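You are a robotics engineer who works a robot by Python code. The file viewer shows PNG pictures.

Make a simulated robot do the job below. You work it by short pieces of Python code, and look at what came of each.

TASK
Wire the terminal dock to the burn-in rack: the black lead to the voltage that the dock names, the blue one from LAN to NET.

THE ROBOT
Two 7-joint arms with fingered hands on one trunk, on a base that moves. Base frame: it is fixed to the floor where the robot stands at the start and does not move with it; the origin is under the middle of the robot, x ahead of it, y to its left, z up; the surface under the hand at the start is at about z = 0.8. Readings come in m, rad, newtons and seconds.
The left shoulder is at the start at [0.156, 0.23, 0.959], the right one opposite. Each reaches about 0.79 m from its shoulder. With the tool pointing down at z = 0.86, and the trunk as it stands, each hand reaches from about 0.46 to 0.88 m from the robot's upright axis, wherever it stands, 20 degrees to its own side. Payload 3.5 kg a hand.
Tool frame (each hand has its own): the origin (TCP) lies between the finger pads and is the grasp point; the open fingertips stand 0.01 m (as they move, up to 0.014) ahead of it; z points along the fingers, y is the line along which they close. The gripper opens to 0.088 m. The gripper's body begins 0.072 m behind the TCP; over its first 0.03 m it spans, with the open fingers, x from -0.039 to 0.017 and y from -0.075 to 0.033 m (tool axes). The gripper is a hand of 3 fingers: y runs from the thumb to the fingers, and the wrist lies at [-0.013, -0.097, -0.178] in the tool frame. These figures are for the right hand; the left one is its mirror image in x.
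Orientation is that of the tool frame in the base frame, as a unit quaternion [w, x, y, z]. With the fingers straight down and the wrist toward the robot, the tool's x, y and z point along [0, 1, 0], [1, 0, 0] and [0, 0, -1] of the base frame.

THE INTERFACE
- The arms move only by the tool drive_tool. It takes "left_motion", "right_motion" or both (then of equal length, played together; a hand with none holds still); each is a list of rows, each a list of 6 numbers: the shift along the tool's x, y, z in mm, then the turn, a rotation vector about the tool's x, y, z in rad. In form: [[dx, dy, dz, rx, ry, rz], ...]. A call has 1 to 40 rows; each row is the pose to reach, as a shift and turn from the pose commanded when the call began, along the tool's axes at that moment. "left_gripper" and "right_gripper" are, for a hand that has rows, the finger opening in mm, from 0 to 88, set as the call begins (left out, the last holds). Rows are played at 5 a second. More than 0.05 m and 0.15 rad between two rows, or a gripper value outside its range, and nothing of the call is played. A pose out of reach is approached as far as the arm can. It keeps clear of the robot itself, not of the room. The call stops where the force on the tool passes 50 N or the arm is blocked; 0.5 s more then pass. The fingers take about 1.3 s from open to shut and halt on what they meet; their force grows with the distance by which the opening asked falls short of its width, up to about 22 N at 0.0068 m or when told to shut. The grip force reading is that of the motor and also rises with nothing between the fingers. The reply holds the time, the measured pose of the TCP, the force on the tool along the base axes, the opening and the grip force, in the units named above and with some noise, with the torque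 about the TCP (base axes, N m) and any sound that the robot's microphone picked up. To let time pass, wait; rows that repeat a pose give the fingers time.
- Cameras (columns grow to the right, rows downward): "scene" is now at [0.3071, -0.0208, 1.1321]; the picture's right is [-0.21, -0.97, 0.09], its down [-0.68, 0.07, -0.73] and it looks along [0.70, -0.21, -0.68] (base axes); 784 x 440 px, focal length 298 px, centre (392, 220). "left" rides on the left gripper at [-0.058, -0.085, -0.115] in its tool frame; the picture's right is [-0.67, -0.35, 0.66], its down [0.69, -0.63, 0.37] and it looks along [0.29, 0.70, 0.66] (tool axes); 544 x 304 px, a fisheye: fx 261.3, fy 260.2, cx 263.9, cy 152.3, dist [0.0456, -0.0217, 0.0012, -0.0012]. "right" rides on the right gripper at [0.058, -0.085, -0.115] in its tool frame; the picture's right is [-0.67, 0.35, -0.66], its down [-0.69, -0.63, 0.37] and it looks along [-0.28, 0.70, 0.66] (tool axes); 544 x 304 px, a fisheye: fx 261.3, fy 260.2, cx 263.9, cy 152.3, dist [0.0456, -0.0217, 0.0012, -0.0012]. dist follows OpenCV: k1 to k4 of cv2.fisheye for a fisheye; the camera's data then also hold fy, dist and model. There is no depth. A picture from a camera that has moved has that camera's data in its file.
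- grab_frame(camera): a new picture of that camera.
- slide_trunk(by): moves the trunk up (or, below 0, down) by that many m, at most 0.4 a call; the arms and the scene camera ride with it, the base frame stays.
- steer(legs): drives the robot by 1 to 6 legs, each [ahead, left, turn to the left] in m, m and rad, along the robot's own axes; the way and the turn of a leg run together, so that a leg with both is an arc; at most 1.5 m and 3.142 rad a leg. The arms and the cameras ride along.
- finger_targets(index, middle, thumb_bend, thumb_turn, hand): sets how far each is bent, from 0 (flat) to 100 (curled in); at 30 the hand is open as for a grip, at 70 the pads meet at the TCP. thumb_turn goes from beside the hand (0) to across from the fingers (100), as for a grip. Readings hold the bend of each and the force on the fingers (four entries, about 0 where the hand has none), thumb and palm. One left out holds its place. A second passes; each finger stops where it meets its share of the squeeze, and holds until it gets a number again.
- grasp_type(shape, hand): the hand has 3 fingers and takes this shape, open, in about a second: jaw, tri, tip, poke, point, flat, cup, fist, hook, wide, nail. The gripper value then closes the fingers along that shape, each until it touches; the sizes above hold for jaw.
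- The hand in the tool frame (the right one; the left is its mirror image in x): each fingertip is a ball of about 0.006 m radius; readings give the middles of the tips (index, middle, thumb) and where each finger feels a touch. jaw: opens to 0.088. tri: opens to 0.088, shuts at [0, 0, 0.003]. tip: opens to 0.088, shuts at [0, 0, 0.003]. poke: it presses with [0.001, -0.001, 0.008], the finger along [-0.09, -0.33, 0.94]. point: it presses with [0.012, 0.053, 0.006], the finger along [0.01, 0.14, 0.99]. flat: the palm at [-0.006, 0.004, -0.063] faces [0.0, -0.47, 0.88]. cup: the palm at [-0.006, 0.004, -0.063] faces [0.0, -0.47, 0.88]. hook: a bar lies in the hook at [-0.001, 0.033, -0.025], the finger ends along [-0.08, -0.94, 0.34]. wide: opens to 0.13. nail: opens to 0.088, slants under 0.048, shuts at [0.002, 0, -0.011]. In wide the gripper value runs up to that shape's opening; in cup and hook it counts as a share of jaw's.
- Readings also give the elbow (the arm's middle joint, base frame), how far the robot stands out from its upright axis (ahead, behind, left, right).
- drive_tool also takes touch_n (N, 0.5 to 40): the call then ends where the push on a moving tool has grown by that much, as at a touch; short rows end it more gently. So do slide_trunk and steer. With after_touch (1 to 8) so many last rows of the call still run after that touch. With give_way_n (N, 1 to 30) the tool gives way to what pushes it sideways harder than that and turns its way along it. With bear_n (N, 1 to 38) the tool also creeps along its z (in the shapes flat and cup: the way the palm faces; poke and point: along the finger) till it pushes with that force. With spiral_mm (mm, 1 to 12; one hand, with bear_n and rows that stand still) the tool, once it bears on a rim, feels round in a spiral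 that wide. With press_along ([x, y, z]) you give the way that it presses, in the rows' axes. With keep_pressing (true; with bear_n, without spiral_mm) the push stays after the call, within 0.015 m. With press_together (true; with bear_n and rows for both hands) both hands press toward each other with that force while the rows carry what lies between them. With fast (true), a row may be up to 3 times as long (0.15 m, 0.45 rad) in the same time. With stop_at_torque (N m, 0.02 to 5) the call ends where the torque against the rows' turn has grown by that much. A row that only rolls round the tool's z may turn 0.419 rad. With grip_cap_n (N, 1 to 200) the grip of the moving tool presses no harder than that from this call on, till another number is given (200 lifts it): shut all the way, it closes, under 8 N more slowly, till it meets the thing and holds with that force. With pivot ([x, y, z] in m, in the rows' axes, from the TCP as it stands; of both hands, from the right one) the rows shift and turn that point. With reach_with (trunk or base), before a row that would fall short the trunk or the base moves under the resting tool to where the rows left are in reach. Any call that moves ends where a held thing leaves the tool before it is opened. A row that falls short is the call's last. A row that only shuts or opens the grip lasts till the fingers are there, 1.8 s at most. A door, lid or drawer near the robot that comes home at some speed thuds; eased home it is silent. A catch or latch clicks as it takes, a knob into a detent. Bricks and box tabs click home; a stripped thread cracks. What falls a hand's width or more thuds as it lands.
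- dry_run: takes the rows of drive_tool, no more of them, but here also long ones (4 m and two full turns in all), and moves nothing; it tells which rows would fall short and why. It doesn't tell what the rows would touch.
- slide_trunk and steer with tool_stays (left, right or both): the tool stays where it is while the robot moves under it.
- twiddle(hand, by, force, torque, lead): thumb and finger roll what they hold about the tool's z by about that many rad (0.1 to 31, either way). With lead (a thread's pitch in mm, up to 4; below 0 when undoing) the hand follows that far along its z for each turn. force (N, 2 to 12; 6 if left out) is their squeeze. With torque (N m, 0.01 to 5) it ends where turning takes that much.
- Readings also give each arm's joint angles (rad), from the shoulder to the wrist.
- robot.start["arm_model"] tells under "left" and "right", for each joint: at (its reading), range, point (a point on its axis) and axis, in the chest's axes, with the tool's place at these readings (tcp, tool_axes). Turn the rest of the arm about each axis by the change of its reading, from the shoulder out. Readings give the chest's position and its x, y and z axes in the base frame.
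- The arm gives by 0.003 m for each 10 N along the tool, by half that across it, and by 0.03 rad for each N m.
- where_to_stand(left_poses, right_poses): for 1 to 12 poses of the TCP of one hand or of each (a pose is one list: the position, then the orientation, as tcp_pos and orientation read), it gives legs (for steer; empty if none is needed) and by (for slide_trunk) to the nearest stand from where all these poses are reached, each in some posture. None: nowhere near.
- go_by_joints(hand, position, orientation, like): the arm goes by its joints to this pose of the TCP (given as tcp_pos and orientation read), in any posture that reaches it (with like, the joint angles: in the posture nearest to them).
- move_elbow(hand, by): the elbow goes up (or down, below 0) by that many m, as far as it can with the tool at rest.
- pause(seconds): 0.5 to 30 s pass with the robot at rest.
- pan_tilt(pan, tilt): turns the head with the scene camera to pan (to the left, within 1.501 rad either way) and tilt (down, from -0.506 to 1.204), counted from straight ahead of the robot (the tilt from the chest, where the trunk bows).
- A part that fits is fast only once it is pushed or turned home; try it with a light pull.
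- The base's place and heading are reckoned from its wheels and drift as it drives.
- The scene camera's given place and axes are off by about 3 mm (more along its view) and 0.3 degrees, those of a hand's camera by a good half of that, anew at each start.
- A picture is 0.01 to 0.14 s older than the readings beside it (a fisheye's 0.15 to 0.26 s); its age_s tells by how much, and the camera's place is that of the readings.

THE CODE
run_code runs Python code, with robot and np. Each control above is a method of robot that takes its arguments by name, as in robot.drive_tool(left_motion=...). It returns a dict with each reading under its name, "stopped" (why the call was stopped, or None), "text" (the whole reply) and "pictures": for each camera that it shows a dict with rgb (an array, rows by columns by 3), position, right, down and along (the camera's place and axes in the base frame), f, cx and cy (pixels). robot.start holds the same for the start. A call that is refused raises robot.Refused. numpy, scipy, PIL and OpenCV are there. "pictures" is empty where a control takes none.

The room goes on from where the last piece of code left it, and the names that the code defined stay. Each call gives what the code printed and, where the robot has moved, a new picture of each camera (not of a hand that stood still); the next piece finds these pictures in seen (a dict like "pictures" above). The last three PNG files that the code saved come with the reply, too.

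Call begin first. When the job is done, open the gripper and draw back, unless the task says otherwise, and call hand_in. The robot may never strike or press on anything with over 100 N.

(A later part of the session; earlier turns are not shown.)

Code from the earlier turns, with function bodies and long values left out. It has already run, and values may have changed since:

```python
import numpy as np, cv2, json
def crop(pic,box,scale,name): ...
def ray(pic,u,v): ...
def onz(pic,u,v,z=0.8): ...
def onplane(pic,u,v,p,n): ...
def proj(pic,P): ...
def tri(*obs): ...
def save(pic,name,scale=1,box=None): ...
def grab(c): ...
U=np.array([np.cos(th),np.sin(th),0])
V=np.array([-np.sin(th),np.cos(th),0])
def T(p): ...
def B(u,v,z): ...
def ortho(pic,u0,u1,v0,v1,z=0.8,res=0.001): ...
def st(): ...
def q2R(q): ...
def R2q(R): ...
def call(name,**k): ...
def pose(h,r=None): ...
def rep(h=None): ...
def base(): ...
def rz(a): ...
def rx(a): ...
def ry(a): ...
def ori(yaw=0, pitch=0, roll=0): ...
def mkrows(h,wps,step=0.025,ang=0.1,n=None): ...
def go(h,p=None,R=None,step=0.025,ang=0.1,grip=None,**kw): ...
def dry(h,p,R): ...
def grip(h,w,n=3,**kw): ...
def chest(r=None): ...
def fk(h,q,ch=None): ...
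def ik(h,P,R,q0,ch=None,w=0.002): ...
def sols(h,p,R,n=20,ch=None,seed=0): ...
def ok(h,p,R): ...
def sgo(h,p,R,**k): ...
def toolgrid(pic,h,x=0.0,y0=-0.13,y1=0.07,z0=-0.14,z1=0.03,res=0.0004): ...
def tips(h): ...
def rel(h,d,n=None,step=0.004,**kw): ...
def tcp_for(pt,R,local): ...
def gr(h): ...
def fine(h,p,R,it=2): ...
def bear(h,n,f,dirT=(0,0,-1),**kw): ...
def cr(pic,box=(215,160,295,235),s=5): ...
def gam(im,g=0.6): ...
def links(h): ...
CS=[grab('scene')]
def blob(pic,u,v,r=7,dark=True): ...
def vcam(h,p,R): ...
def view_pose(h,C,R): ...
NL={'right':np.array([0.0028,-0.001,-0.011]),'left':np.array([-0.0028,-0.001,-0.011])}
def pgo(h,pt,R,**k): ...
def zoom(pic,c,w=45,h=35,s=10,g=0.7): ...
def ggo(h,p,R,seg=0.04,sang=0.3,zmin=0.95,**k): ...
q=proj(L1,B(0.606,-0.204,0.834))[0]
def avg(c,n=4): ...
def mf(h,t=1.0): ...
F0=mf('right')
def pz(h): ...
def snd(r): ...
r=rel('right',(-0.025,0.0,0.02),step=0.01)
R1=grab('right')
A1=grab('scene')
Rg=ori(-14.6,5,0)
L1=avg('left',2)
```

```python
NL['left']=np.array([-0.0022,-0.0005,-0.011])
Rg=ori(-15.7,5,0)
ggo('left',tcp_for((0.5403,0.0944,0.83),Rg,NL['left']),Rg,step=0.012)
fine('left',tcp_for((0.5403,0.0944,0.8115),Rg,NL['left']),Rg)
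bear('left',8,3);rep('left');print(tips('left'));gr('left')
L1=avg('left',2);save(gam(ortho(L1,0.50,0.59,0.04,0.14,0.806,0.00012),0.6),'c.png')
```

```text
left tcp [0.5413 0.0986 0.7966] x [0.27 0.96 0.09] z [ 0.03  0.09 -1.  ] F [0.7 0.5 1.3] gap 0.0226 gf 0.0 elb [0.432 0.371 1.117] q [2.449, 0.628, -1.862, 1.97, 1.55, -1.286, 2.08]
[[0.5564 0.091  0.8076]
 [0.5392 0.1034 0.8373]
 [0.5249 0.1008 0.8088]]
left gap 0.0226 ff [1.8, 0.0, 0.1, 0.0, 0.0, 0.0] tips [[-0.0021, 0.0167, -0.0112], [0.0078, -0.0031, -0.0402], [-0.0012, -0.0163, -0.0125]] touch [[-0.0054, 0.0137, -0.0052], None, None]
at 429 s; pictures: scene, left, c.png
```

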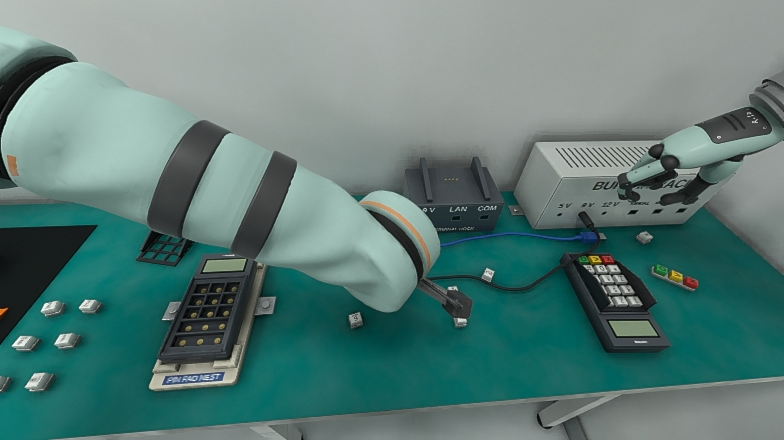

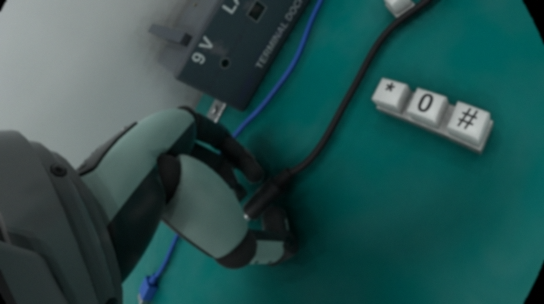

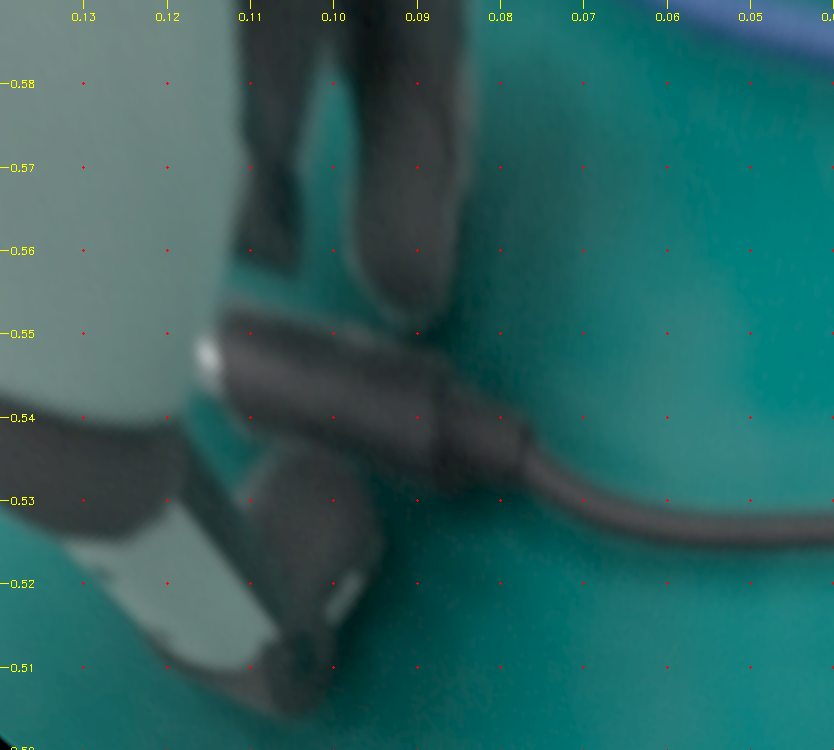

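```python
rel('left',(0,0,0.003),n=1)
rel('left',(-0.0003,-0.0022,0),n=1)
bear('left',8,4);gr('left')
bear('left',10,3.5,left_gripper=0,grip_cap_n=6); rep('left');gr('left')
rel('left',(0,0,0.008),n=2);rep('left');gr('left')
grip('left',0,6,grip_cap_n=8);gr('left')
rel('left',(0,0,0.008),n=3);rep('left');gr('left')
L1=avg('left',2);save(gam(ortho(L1,0.50,0.59,0.04,0.14,pz('left')[2],0.00012),0.6),'c.png')
```

```text
left gap 0.0223 ff [5.0, 0.1, 0.0, 0.0, 0.0, 0.0] tips [[-0.0018, 0.0161, -0.0113], [0.0078, -0.0031, -0.0402], [-0.0012, -0.0163, -0.0125]] touch [[-0.0048, 0.0133, -0.0049], None, None]
left tcp [0.5411 0.0957 0.7943] x [0.27 0.96 0.09] z [ 0.03  0.09 -1.  ] F [ 1.  -0.8  4.9] gap 0.0078 gf 6.4 elb [0.431 0.371 1.117] q [2.449, 0.62, -1.859, 1.967, 1.552, -1.288, 2.086]
left gap 0.0078 ff [8.4, 0.0, 0.0, 0.0, 4.7, 0.1] tips [[-0.0024, 0.0076, -0.0112], [0.0071, -0.0021, -0.0492], [-0.0011, -0.0124, -0.0116]] touch [[-0.0039, 0.006, -0.0085], None, [-0.0011, -0.0078, -0.012]]
left tcp [0.5417 0.0956 0.8024] x [0.27 0.96 0.09] z [ 0.03  0.09 -1.  ] F [ 0.6 -0.   0. ] gap 0.0076 gf 6.1 elb [0.428 0.374 1.122] q [2.461, 0.628, -1.854, 1.967, 1.573, -1.292, 2.07]
left gap 0.0076 ff [4.9, 0.0, 0.1, 0.1, 4.9, 0.0] tips [[-0.0024, 0.0076, -0.0112], [0.0071, -0.0021, -0.0492], [-0.0011, -0.0124, -0.0116]] touch [[-0.0027, 0.0054, -0.0111], None, [-0.0018, -0.0068, -0.0119]]
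left gap 0.0066 ff [6.7, 0.1, 0.0, 0.1, 6.7, 0.0] tips [[-0.0024, 0.0076, -0.0112], [0.0071, -0.0021, -0.0492], [-0.0011, -0.0124, -0.0116]] touch [[-0.0031, 0.004, -0.0108], None, [-0.0014, -0.0062, -0.0106]]
left tcp [0.5406 0.0967 0.8091] x [0.27 0.96 0.09] z [ 0.03  0.09 -1.  ] F [-0.5 -0.  -0.6] gap 0.0066 gf 7.4 elb [0.426 0.372 1.124] q [2.475, 0.639, -1.845, 1.965, 1.595, -1.295, 2.054]
left gap 0.0066 ff [6.8, 0.0, 0.0, 0.0, 6.7, 0.0] tips [[-0.0024, 0.0076, -0.0112], [0.0071, -0.0021, -0.0492], [-0.0011, -0.0124, -0.0116]] touch [[-0.0025, 0.0036, -0.0107], None, [-0.0018, -0.0067, -0.0114]]
at 438 s; pictures: scene, left, c.png
```

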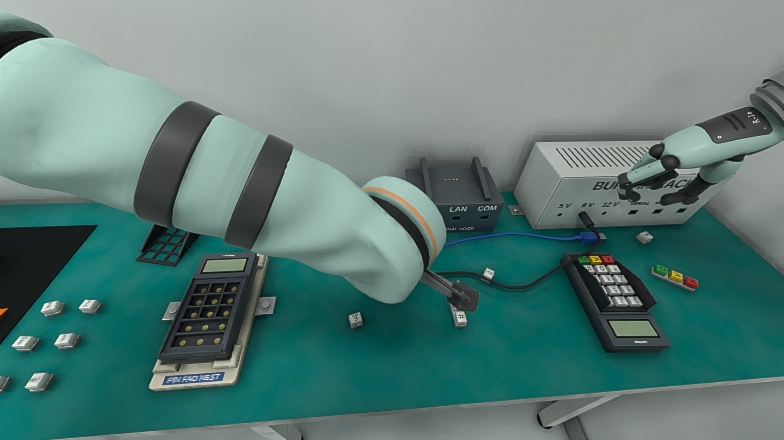

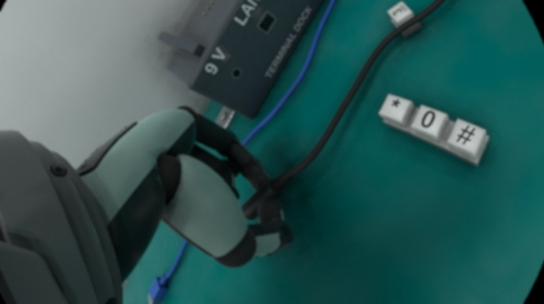

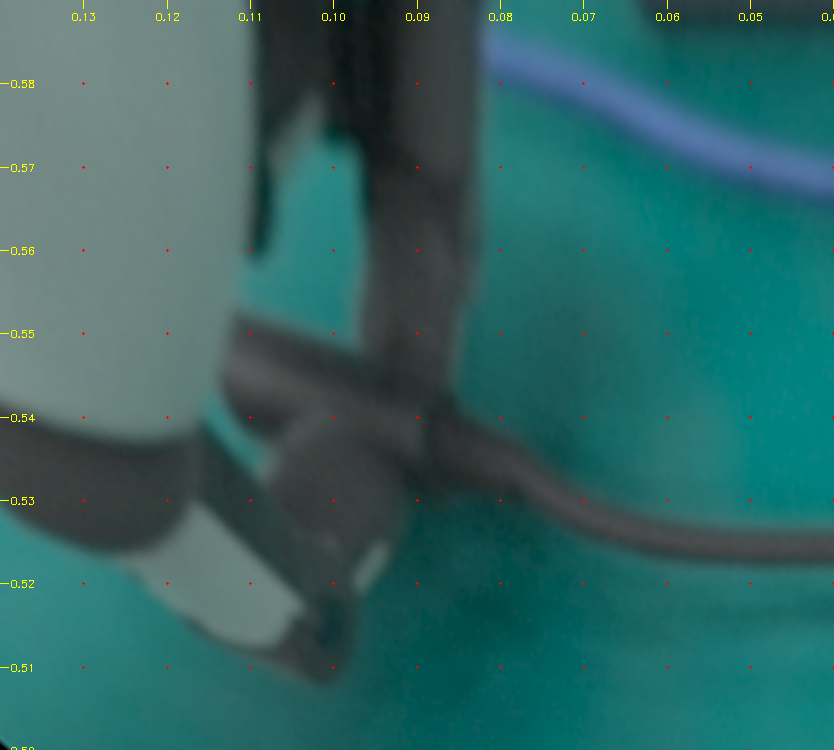

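```python
def pggo(h,pt,R,**k): return ggo(h,tcp_for(pt,R,NL[h]),R,**k)
pggo('left',(0.54,0.083,0.895),ori(-17,5),step=0.01)
L1=grab('left');A1=grab('scene');save(A1,'a.png',3,(340,170,680,360))
pggo('left',(0.555,0.055,0.895),ori(-50,5),step=0.01,ang=0.06)
pggo('left',(0.562,0.042,0.885),ori(-85,5),step=0.01,ang=0.06)
rep('left');gr('left');links('left')
A1=grab('scene');save(A1,'b.png',3,(340,140,680,360))
```

```text
left tcp [0.5648 0.0413 0.8741] x [0.99 0.08 0.09] z [ 0.09  0.01 -1.  ] F [-0.5  0.  -0.1] gap 0.0066 gf 8.2 elb [0.458 0.408 1.036] q [2.103, 0.688, -1.309, 1.573, 2.096, -1.133, 0.141]
left gap 0.0066 ff [7.5, 0.0, 0.0, 0.1, 7.6, 0.1] tips [[-0.0024, 0.0076, -0.0112], [0.0071, -0.0021, -0.0492], [-0.0018, -0.0119, -0.0122]] touch [[-0.0038, 0.0039, -0.0109], None, [-0.0009, -0.0084, -0.0111]]
left links [[np.float64(0.46), np.float64(0.41), np.float64(1.04)], [np.float64(0.51), np.float64(0.33), np.float64(1.05)], [np.float64(0.55), np.float64(0.14), np.float64(1.06)]] out [0.586, 0.262, 0.324, 0.586]
at 446 s; pictures: scene, left, a.png, b.png
```

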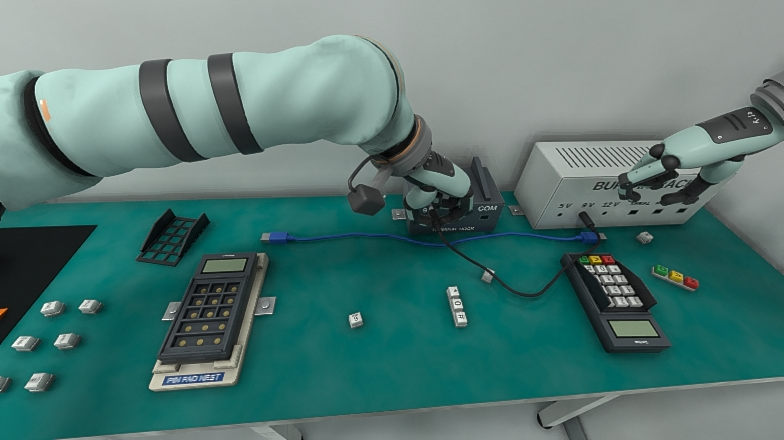

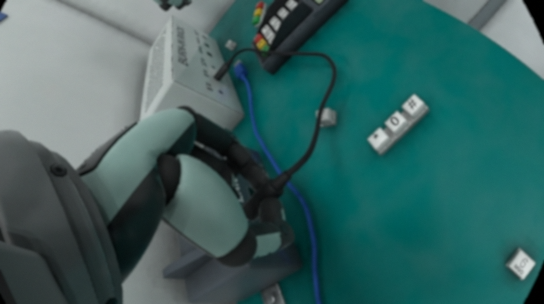

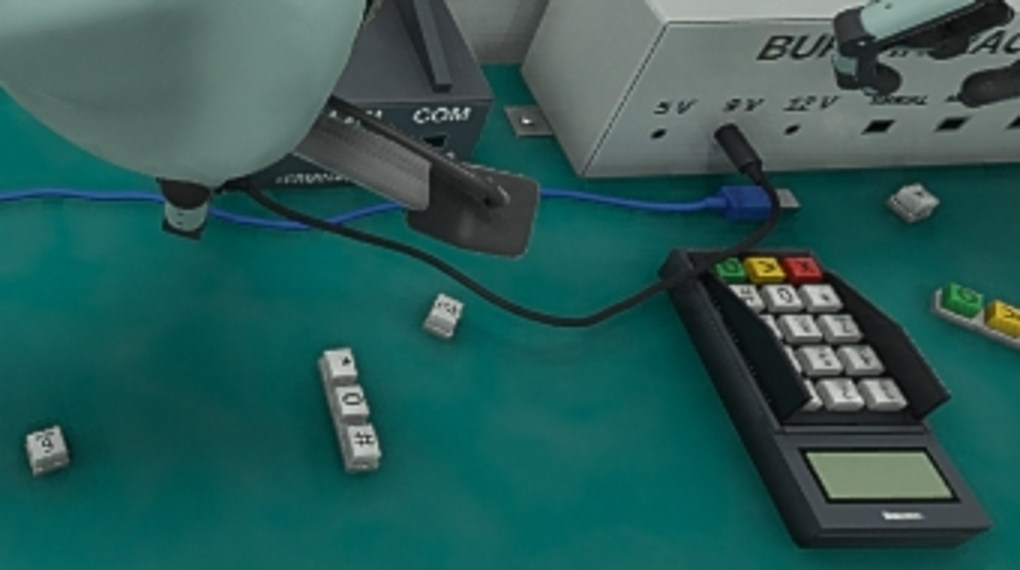

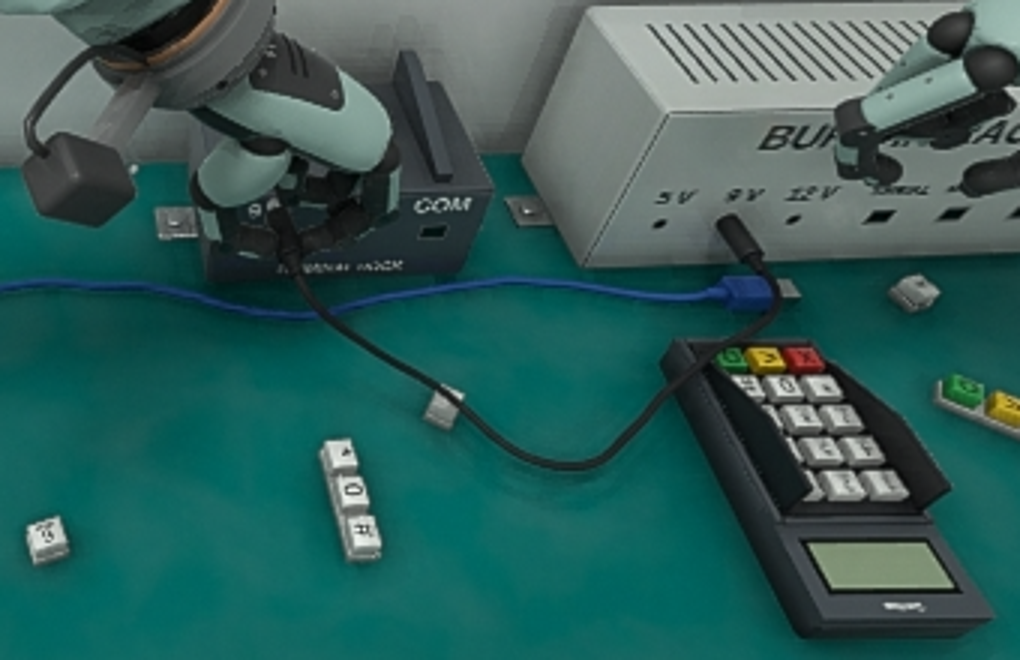

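```python
pggo('left',(0.566,0.042,0.846),ori(-86,5),step=0.006)
RV=ori(78,0,-35); pv=view_pose('right',(0.555,-0.185,0.965),RV); print(pv,proj(vcam('right',pv,RV),B(0.61,0.042,0.835)))
ggo('right',(0.56,-0.12,0.96),ori(80,0,-20));rep('right');links('right')
ggo('right',pv,RV);rep();links('right')
R1=grab('right');L1=grab('left'); q=proj(R1,B(0.608,0.042,0.835))[0];print(q)
save(zoom(R1,q+[-8,-8],40,32,11,0.6),'a.png')
save(gam(ortho(L1,0.535,0.625,-0.01,0.10,pz('left')[2],0.00012),0.6),'b.png')
```

```text
[ 0.6405 -0.0658  0.9186] [[148.7859 171.4704]]
right tcp [ 0.5612 -0.119   0.9586] x [-0.99  0.17  0.  ] z [ 0.05  0.34 -0.94] F [-0.3  0.1 -0.4] gap 0.0244 gf 0.1 elb [ 0.3   -0.367  0.974] q [1.244, 1.506, -0.339, 1.653, 2.857, -1.592, -0.354]
right links [[np.float64(0.3), np.float64(-0.37), np.float64(0.97)], [np.float64(0.39), np.float64(-0.35), np.float64(1.01)], [np.float64(0.54), np.float64(-0.27), np.float64(1.1)]] out [0.593, 0.262, 0.328, 0.574]
off by 0.0034 0.01
elbow raised to 0.9674
off by 0.0032 0.005
elbow raised to 0.9541
elbow raised to 0.931
Traceback (most recent call last):
  File "code67", line 5, in <module>
    ggo('right',pv,RV);rep();links('right')
    ~~~^^^^^^^^^^^^^^^
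  File "code54", line 11, in ggo
    if st()[h+'_elbow'][2]<zmin: raise RuntimeError('elbow low')
                                 ^^^^^^^^^^^^^^^^^^^^^^^^^^^^^^^
RuntimeError: elbow low
at 456 s; pictures: scene, right, left
```

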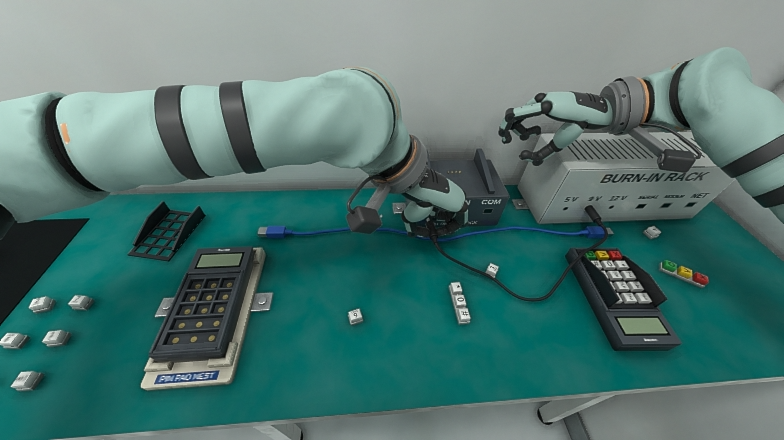

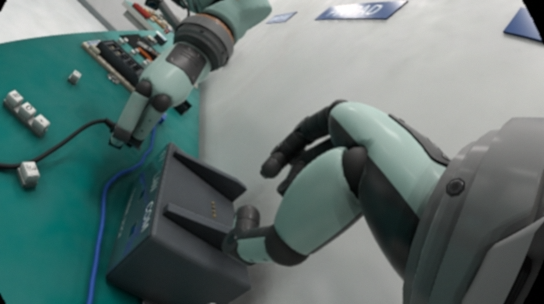

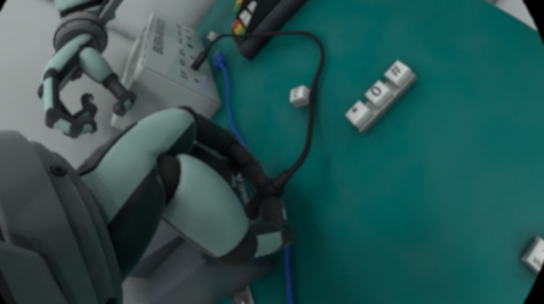

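```python
rep();links('right');gr('left')
R1=grab('right');L1=grab('left'); q=proj(R1,B(0.608,0.042,0.835))[0];print(q)
save(zoom(R1,q+[-8,-8],40,32,11,0.6),'a.png')
save(gam(ortho(L1,0.535,0.625,-0.01,0.10,pz('left')[2],0.00012),0.6),'b.png')
A1=grab('scene');save(zoom(A1,(436,225),40,32,11,0.6),'c.png')
```

```text
left tcp [0.569  0.0414 0.8345] x [0.99 0.07 0.08] z [ 0.08  0.   -1.  ] F [ 0.7 -0.2 -0.1] gap 0.0065 gf 8.2 elb [0.464 0.411 1.013] q [2.073, 0.688, -1.344, 1.59, 2.049, -1.066, 0.103]
right tcp [ 0.6389 -0.0652  0.9191] x [-0.98  0.21 -0.  ] z [ 0.12  0.56 -0.82] F [-0.2 -0.7  0.6] gap 0.0244 gf 0.0 elb [ 0.349 -0.335  0.931] q [1.333, 1.312, -0.555, 1.491, 2.829, -1.279, -0.675]
right links [[np.float64(0.35), np.float64(-0.34), np.float64(0.93)], [np.float64(0.44), np.float64(-0.33), np.float64(0.95)], [np.float64(0.61), np.float64(-0.25), np.float64(1.01)]] out [0.655, 0.261, 0.328, 0.548]
left gap 0.0065 ff [7.3, 0.0, 0.0, 0.1, 7.3, 0.0] tips [[-0.0024, 0.0076, -0.0112], [0.0071, -0.0021, -0.0492], [-0.0027, -0.0115, -0.0111]] touch [[-0.003, 0.0035, -0.0109], None, [-0.0025, -0.0082, -0.011]]
[148.6754 170.4977]
zoom origin 101 130 s 11
zoom origin 396 193 s 11
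at 456 s; pictures: a.png, b.png, c.png
```

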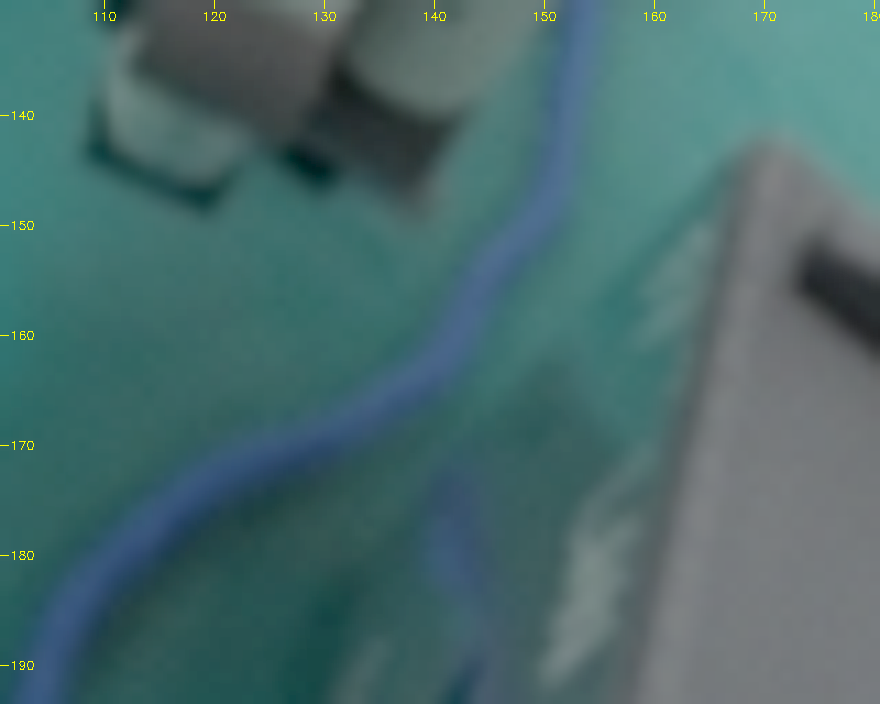

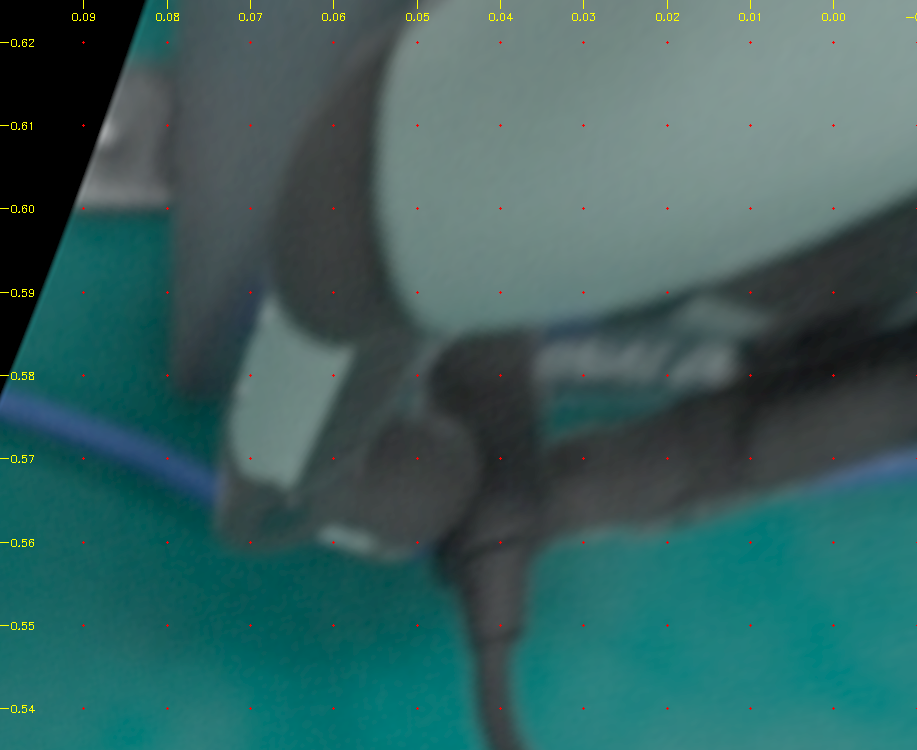

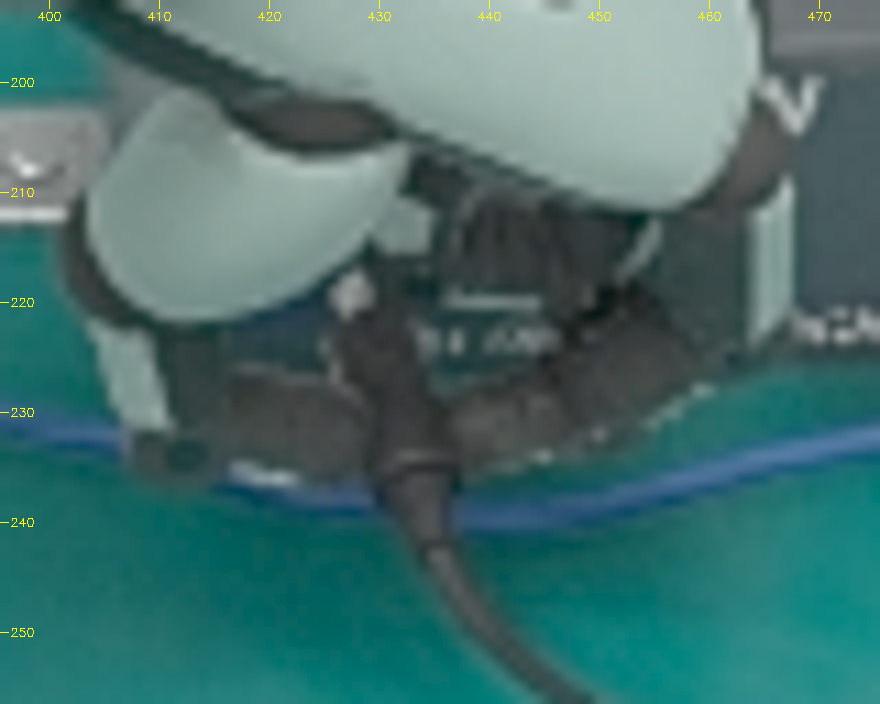

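```python
UP=0.613
ref=CS[2]
def feat(pic,P,r,dark=True):
    q=proj(pic,B(*P))[0]; return blob(pic,*q,r=r,dark=dark)
REF={}
for n,P,r_ in [('d9',(UP,0.037,0.833),4),('lan',(UP,-0.007,0.833),7),('com',(UP,-0.05,0.833),7),('r5',(UP,-0.171,0.833),4)]:
    a=[T(onplane(pic,*feat(pic,P,r_),B(UP,0,0),U)) for pic in CS[1:4]]; REF[n]=np.mean(a,0); print(n,REF[n],np.std(a,0))
def headoff(A,names=('com','r5')):
    o=[T(onplane(A,*feat(A,REF[n],7 if n in('com','lan') else 4),B(UP,0,0),U))-REF[n] for n in names]; print('offs',o); return o[0]
off=headoff(A1); sock=REF['d9']+off; print('sock',sock,proj(A1,B(*sock)))
tp=blob(A1,427.3,219.3,r=4,dark=False);print(tp)
for du in [0.017,0.020,0.023]:
    print(du,T(onplane(A1,*tp,B(UP-du,0,0),U))-sock)
for n,px in dict(tip=(137.5,148),body=(129,144.5),rel=(104.5,123)).items():
    print(n,T(onplane(R1,*px,B(0,0.042,0),V)))
save(zoom(R1,(122,135),32,25,13,0.6),'a.png')
```

```text
d9 [0.613  0.037  0.8346] [0.     0.0001 0.0001]
lan [ 0.613  -0.0069  0.8345] [0.     0.     0.0001]
com [ 0.613  -0.0511  0.8343] [0.     0.     0.0001]
r5 [ 0.613  -0.1731  0.8336] [0. 0. 0.]
offs [array([ 0.    , -0.0003, -0.0002]), array([ 0.    , -0.0004, -0.0002])]
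sock [0.613  0.0367 0.8344] [[429.0844 212.5405]]
(np.float64(425.8682703321878), np.float64(216.3353118817036))
0.017 [-0.017   0.0088  0.01  ]
0.02 [-0.02    0.0097  0.0132]
0.023 [-0.023   0.0106  0.0163]
tip [0.5849 0.042  0.8471]
body [0.5765 0.042  0.8444]
rel [0.5457 0.042  0.8455]
zoom origin 90 110 s 13
at 456 s; pictures: a.png
```

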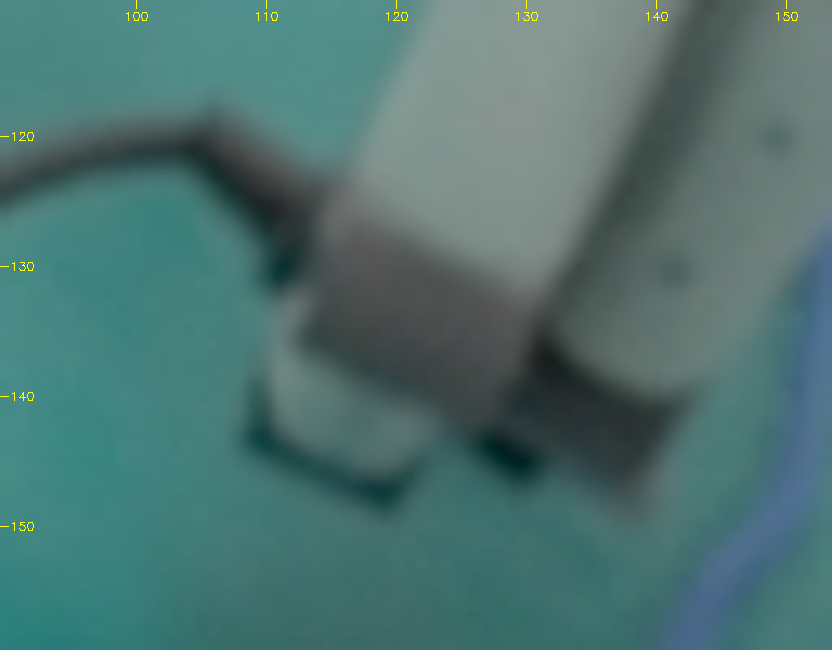

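```python
for du in [0.018,0.021]:
    print(du,T(onplane(A1,427.3,219.3,B(UP-du,0,0),U))-sock)
p=pz('left');print(p)
Rg=ori(-88.5,5)
go('left',tcp_for(p+[0.008,-0.004,-0.009],Rg,NL['left']),Rg,step=0.004,touch_n=3)
rep('left');print(pz('left'));gr('left')
R1=grab('right');L1=grab('left');A1=grab('scene')
off=headoff(A1); sock=REF['d9']+off; qs=proj(A1,B(*sock))[0];print(qs)
save(zoom(R1,(135,155),40,32,11,0.6),'a.png')
save(gam(ortho(L1,0.535,0.625,-0.01,0.10,pz('left')[2],0.00012),0.6),'b.png')
save(zoom(A1,(434,222),24,20,18,0.6),'c.png')
```

```text
0.018 [-0.018   0.0064  0.005 ]
0.021 [-0.021   0.0073  0.0082]
[0.5658 0.0417 0.8453]
left tcp [0.5776 0.0391 0.825 ] x [1.   0.02 0.09] z [ 0.09  0.   -1.  ] F [-0.2 -0.5 -0.3] gap 0.0065 gf 7.8 elb [0.467 0.407 1.002] q [2.042, 0.656, -1.326, 1.531, 2.075, -1.084, 0.009]
[0.5744 0.0395 0.8358]
left gap 0.0065 ff [7.2, 0.0, 0.0, 0.0, 7.3, 0.0] tips [[-0.0024, 0.0076, -0.0112], [0.0071, -0.0021, -0.0492], [-0.0027, -0.0115, -0.0111]] touch [[-0.0032, 0.0036, -0.0113], None, [-0.0031, -0.0077, -0.0115]]
offs [array([ 0.    , -0.0001, -0.0003]), array([ 0.    , -0.0002, -0.0003])]
[428.9369 212.5669]
zoom origin 95 123 s 11
zoom origin 410 202 s 18
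at 457 s; pictures: scene, left, a.png, b.png, c.png
```

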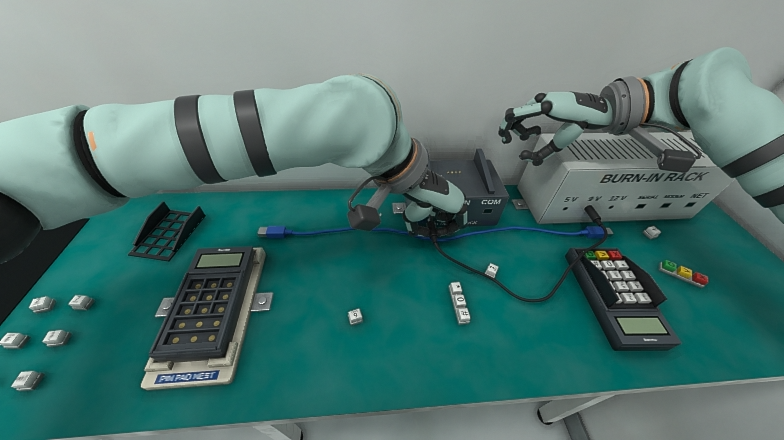

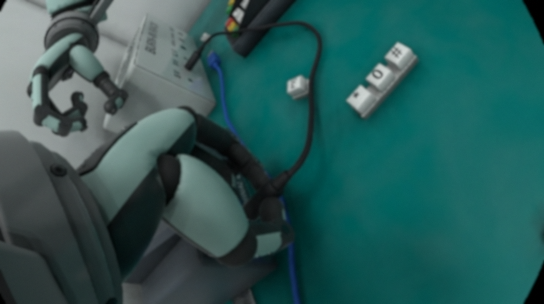

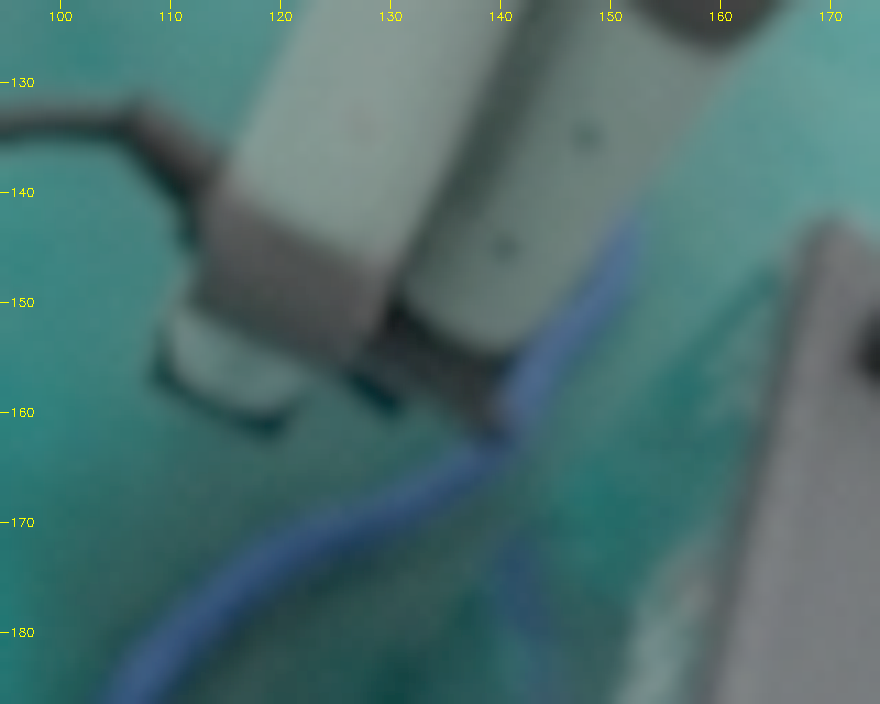

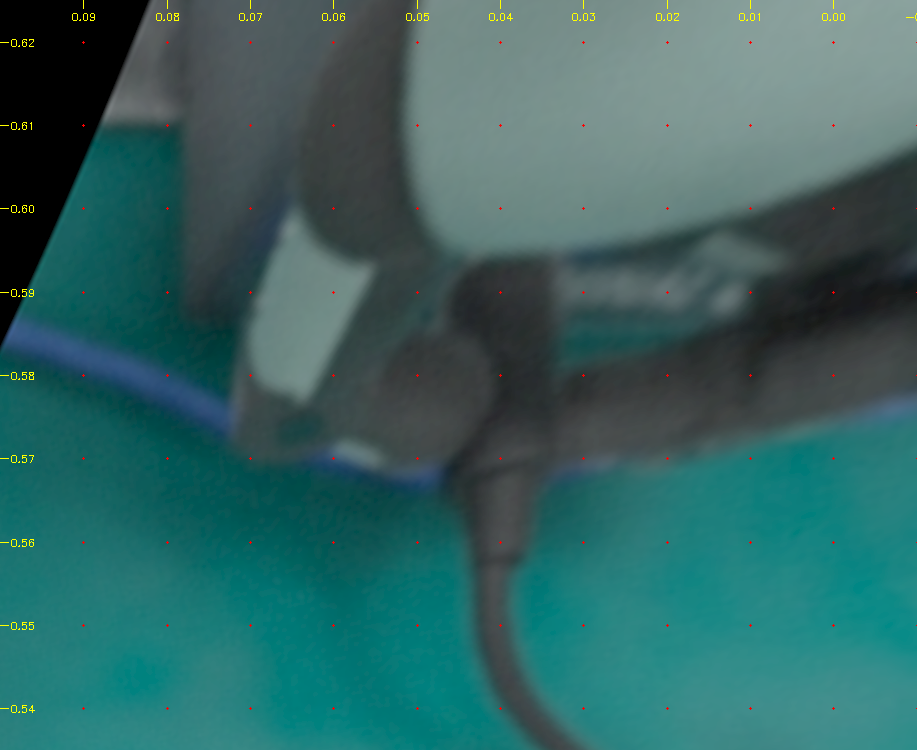

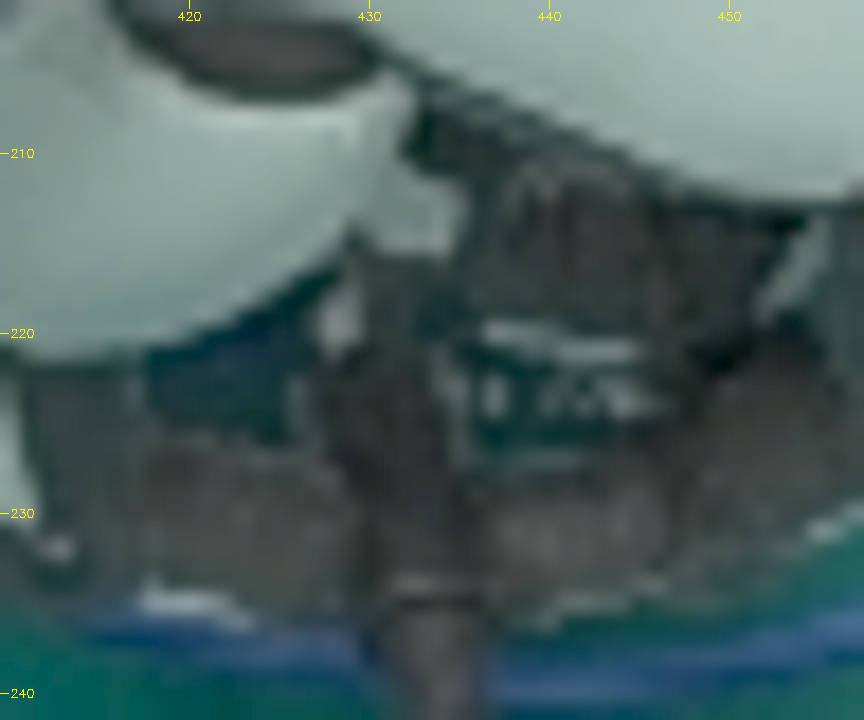

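```python
print('left cam dock corner',T(onz(L1,*proj(L1,B(0.5865,0.0778,pz('left')[2]))[0],0.8003)))
save(zoom(ref,(432,222),45,30,10,0.7),'c.png')
print('right cam corner',T(onplane(R1,168.5,142.5,B(0,0.0665,0),V)))
for v_ in [0.0415,0.044]:
  for n,px in dict(tip=(139,161.5),rel=(106,134)).items():
    print(n,T(onplane(R1,*px,B(0,v_,0),V)))
for z_ in [0.8344,0.837]:
  for n,px in dict(rear=(433.3,233.8),front=(430.4,223.5),tip=(429.4,219)).items():
    print(n,T(onz(A1,*px,z_)))
print(sock)
```

```text
left cam dock corner [0.6148 0.0618 0.8003]
zoom origin 387 192 s 10
right cam corner [0.6085 0.0665 0.862 ]
tip [0.5945 0.0415 0.837 ]
rel [0.553  0.0415 0.838 ]
tip [0.5949 0.044  0.8356]
rel [0.553  0.044  0.8367]
rear [0.5721 0.038  0.8344]
front [0.5913 0.0386 0.8344]
tip [0.6    0.0385 0.8344]
rear [0.5699 0.0388 0.837 ]
front [0.5889 0.0394 0.837 ]
tip [0.5976 0.0393 0.837 ]
[0.613  0.0369 0.8343]
at 457 s; pictures: c.png
```

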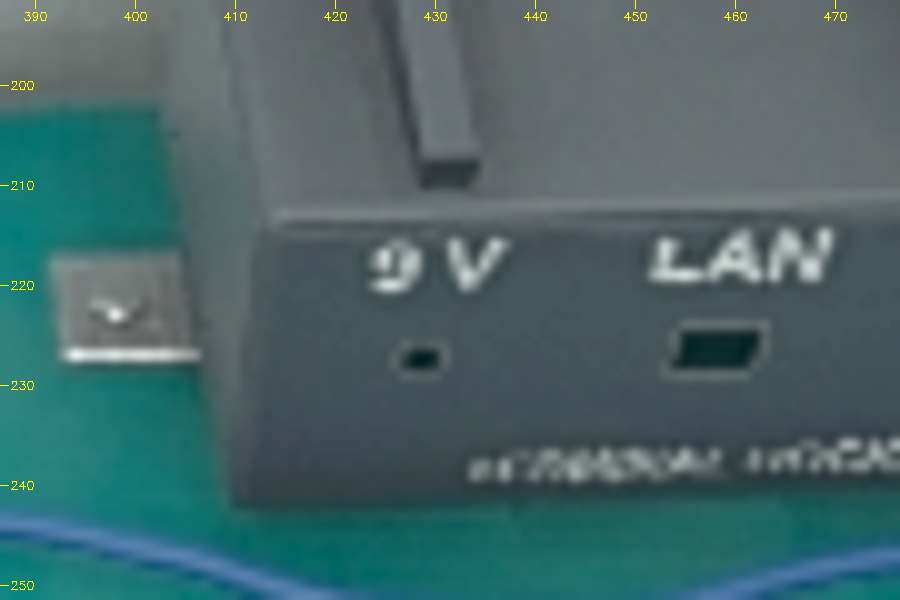

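```python
print(T(onplane(ref,409.5,242.3,B(UP,0,0),U)),T(onplane(ref,413.3,213,B(UP,0,0),U)))
rel('left',(0.005,-0.0023,-0.001),n=3)
F0=mf('left');rep('left')
r=rel('left',(0.0105,0,0),step=0.0007,touch_n=2.8)
print('F',mf('left')-F0);rep('left');gr('left')
R1=grab('right');L1=grab('left');A1=grab('scene')
off=headoff(A1); sock=REF['d9']+off; qs=proj(A1,B(*sock))[0];print(qs)
save(zoom(R1,(135,155),40,32,11,0.6),'a.png')
save(gam(ortho(L1,0.535,0.625,-0.01,0.10,pz('left')[2],0.00012),0.6),'b.png')
save(zoom(A1,(434,216),24,20,18,0.6),'c.png')
```

```text
[0.613  0.0628 0.8039] [0.613  0.0624 0.8644]
left tcp [0.5827 0.0357 0.8236] x [1.   0.02 0.09] z [ 0.09  0.   -1.  ] F [ 0.1 -0.4  0. ] gap 0.0065 gf 7.7 elb [0.467 0.405 1.002] q [2.039, 0.641, -1.325, 1.503, 2.079, -1.089, -0.007]
STOPPED drive_tool stopped in row 16 (left hand): the force on the tool changed by as much as was asked; the commanded pose now lies on the row's line, as far along as the tool got
F [-1.5  -0.45  0.3 ]
left tcp [0.5888 0.0358 0.8243] x [1.   0.02 0.09] z [ 0.09  0.   -1.  ] F [-1.6 -0.4  0.1] gap 0.006 gf 8.2 elb [0.469 0.397 0.998] q [2.035, 0.628, -1.316, 1.463, 2.096, -1.105, -0.035]
left gap 0.006 ff [6.9, 0.1, 0.1, 0.0, 7.0, 0.0] tips [[-0.0028, 0.0076, -0.0099], [0.0071, -0.0021, -0.0492], [-0.0027, -0.0115, -0.0111]] touch [[-0.0036, 0.0045, -0.01], None, [-0.0032, -0.0067, -0.0112]]
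offs [array([ 0.    , -0.0001, -0.0003]), array([ 0.    , -0.0002, -0.0003])]
[428.8393 212.5389]
zoom origin 95 123 s 11
zoom origin 410 196 s 18
at 464 s; pictures: scene, left, a.png, b.png, c.png
```

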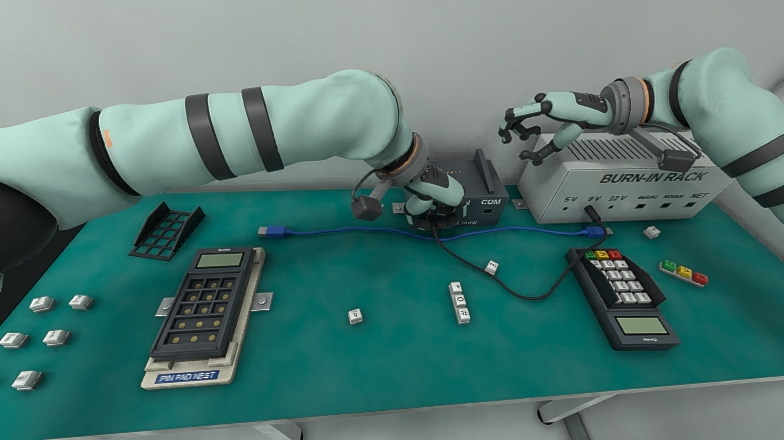

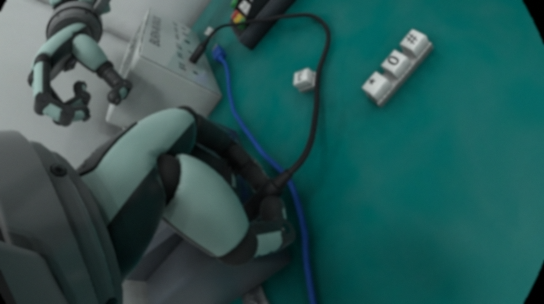

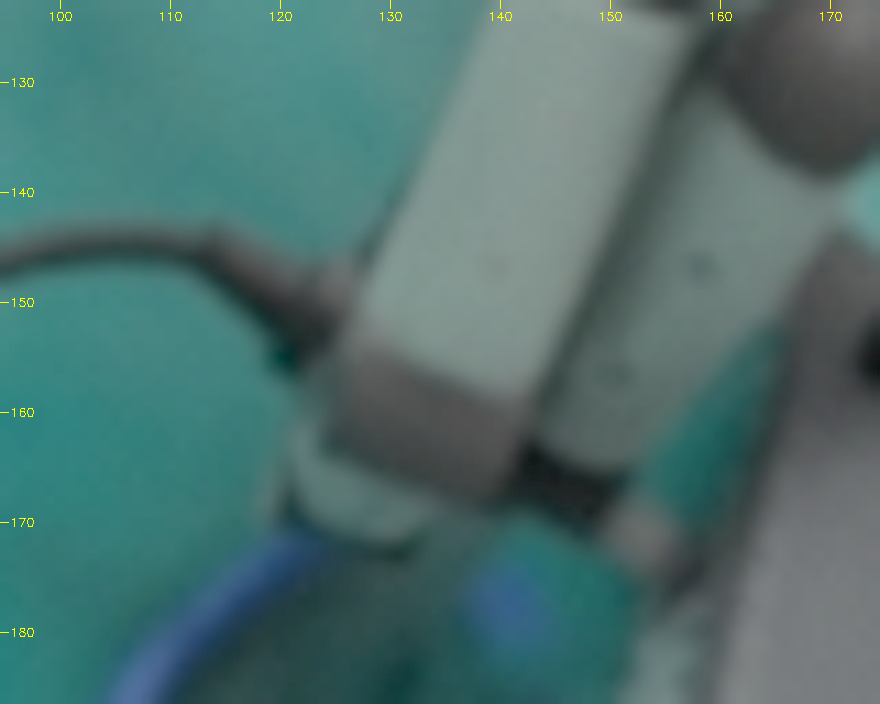

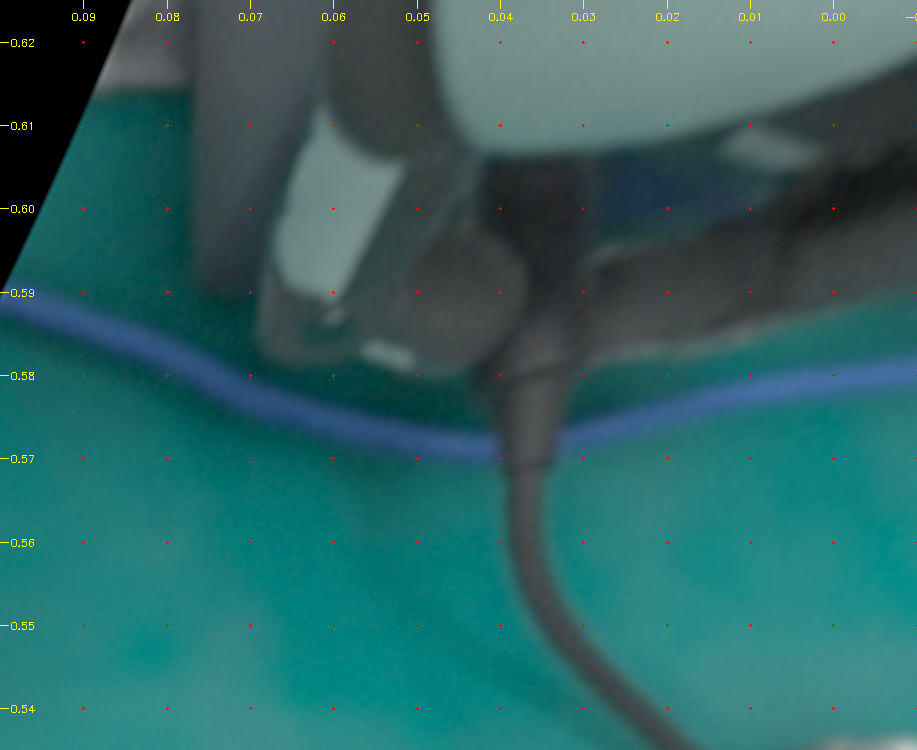

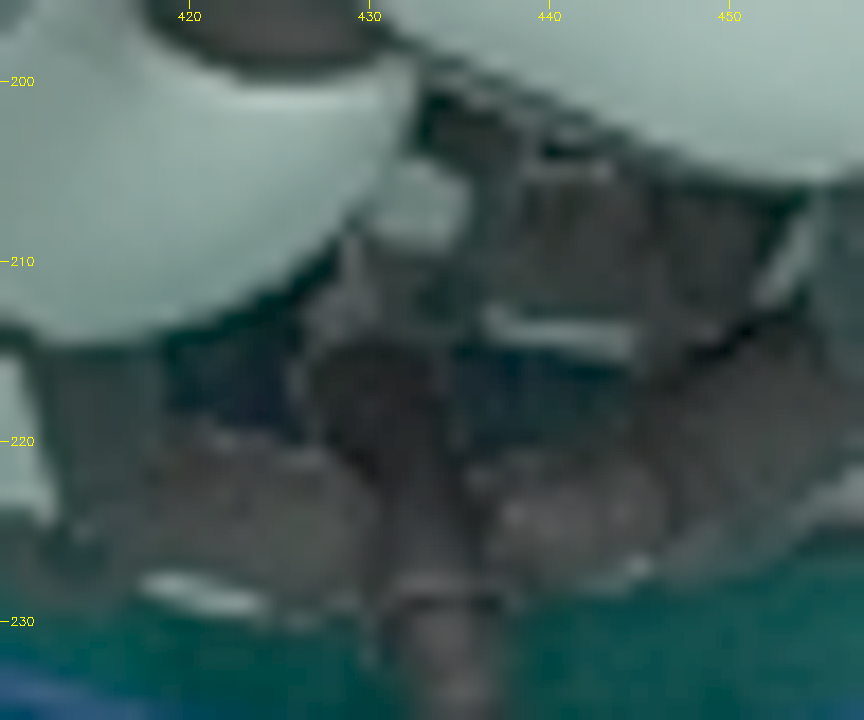

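```python
for n,px in dict(tip=(151,171),rel=(113.5,145)).items():
    print(n,T(onplane(R1,*px,B(0,0.041,0),V)))
rel('left',(-0.005,0,0),n=3)
rel('left',(0,0,-0.004),n=2)
rep('left');print(pz('left'))
R1=grab('right');A1=grab('scene')
save(zoom(R1,(135,160),40,32,11,0.6),'a.png')
save(zoom(A1,(434,222),24,24,16,0.6),'c.png')
```

```text
tip [0.6096 0.041  0.8369]
rel [0.565  0.041  0.8342]
left tcp [0.5849 0.037  0.8201] x [1.   0.02 0.09] z [ 0.09  0.   -1.  ] F [0.4 0.2 0.1] gap 0.0068 gf 8.2 elb [0.468 0.399 0.997] q [2.028, 0.635, -1.321, 1.491, 2.077, -1.091, -0.019]
[0.5817 0.0374 0.8309]
zoom origin 95 128 s 11
zoom origin 410 198 s 16
at 466 s; pictures: scene, left, a.png, c.png
```

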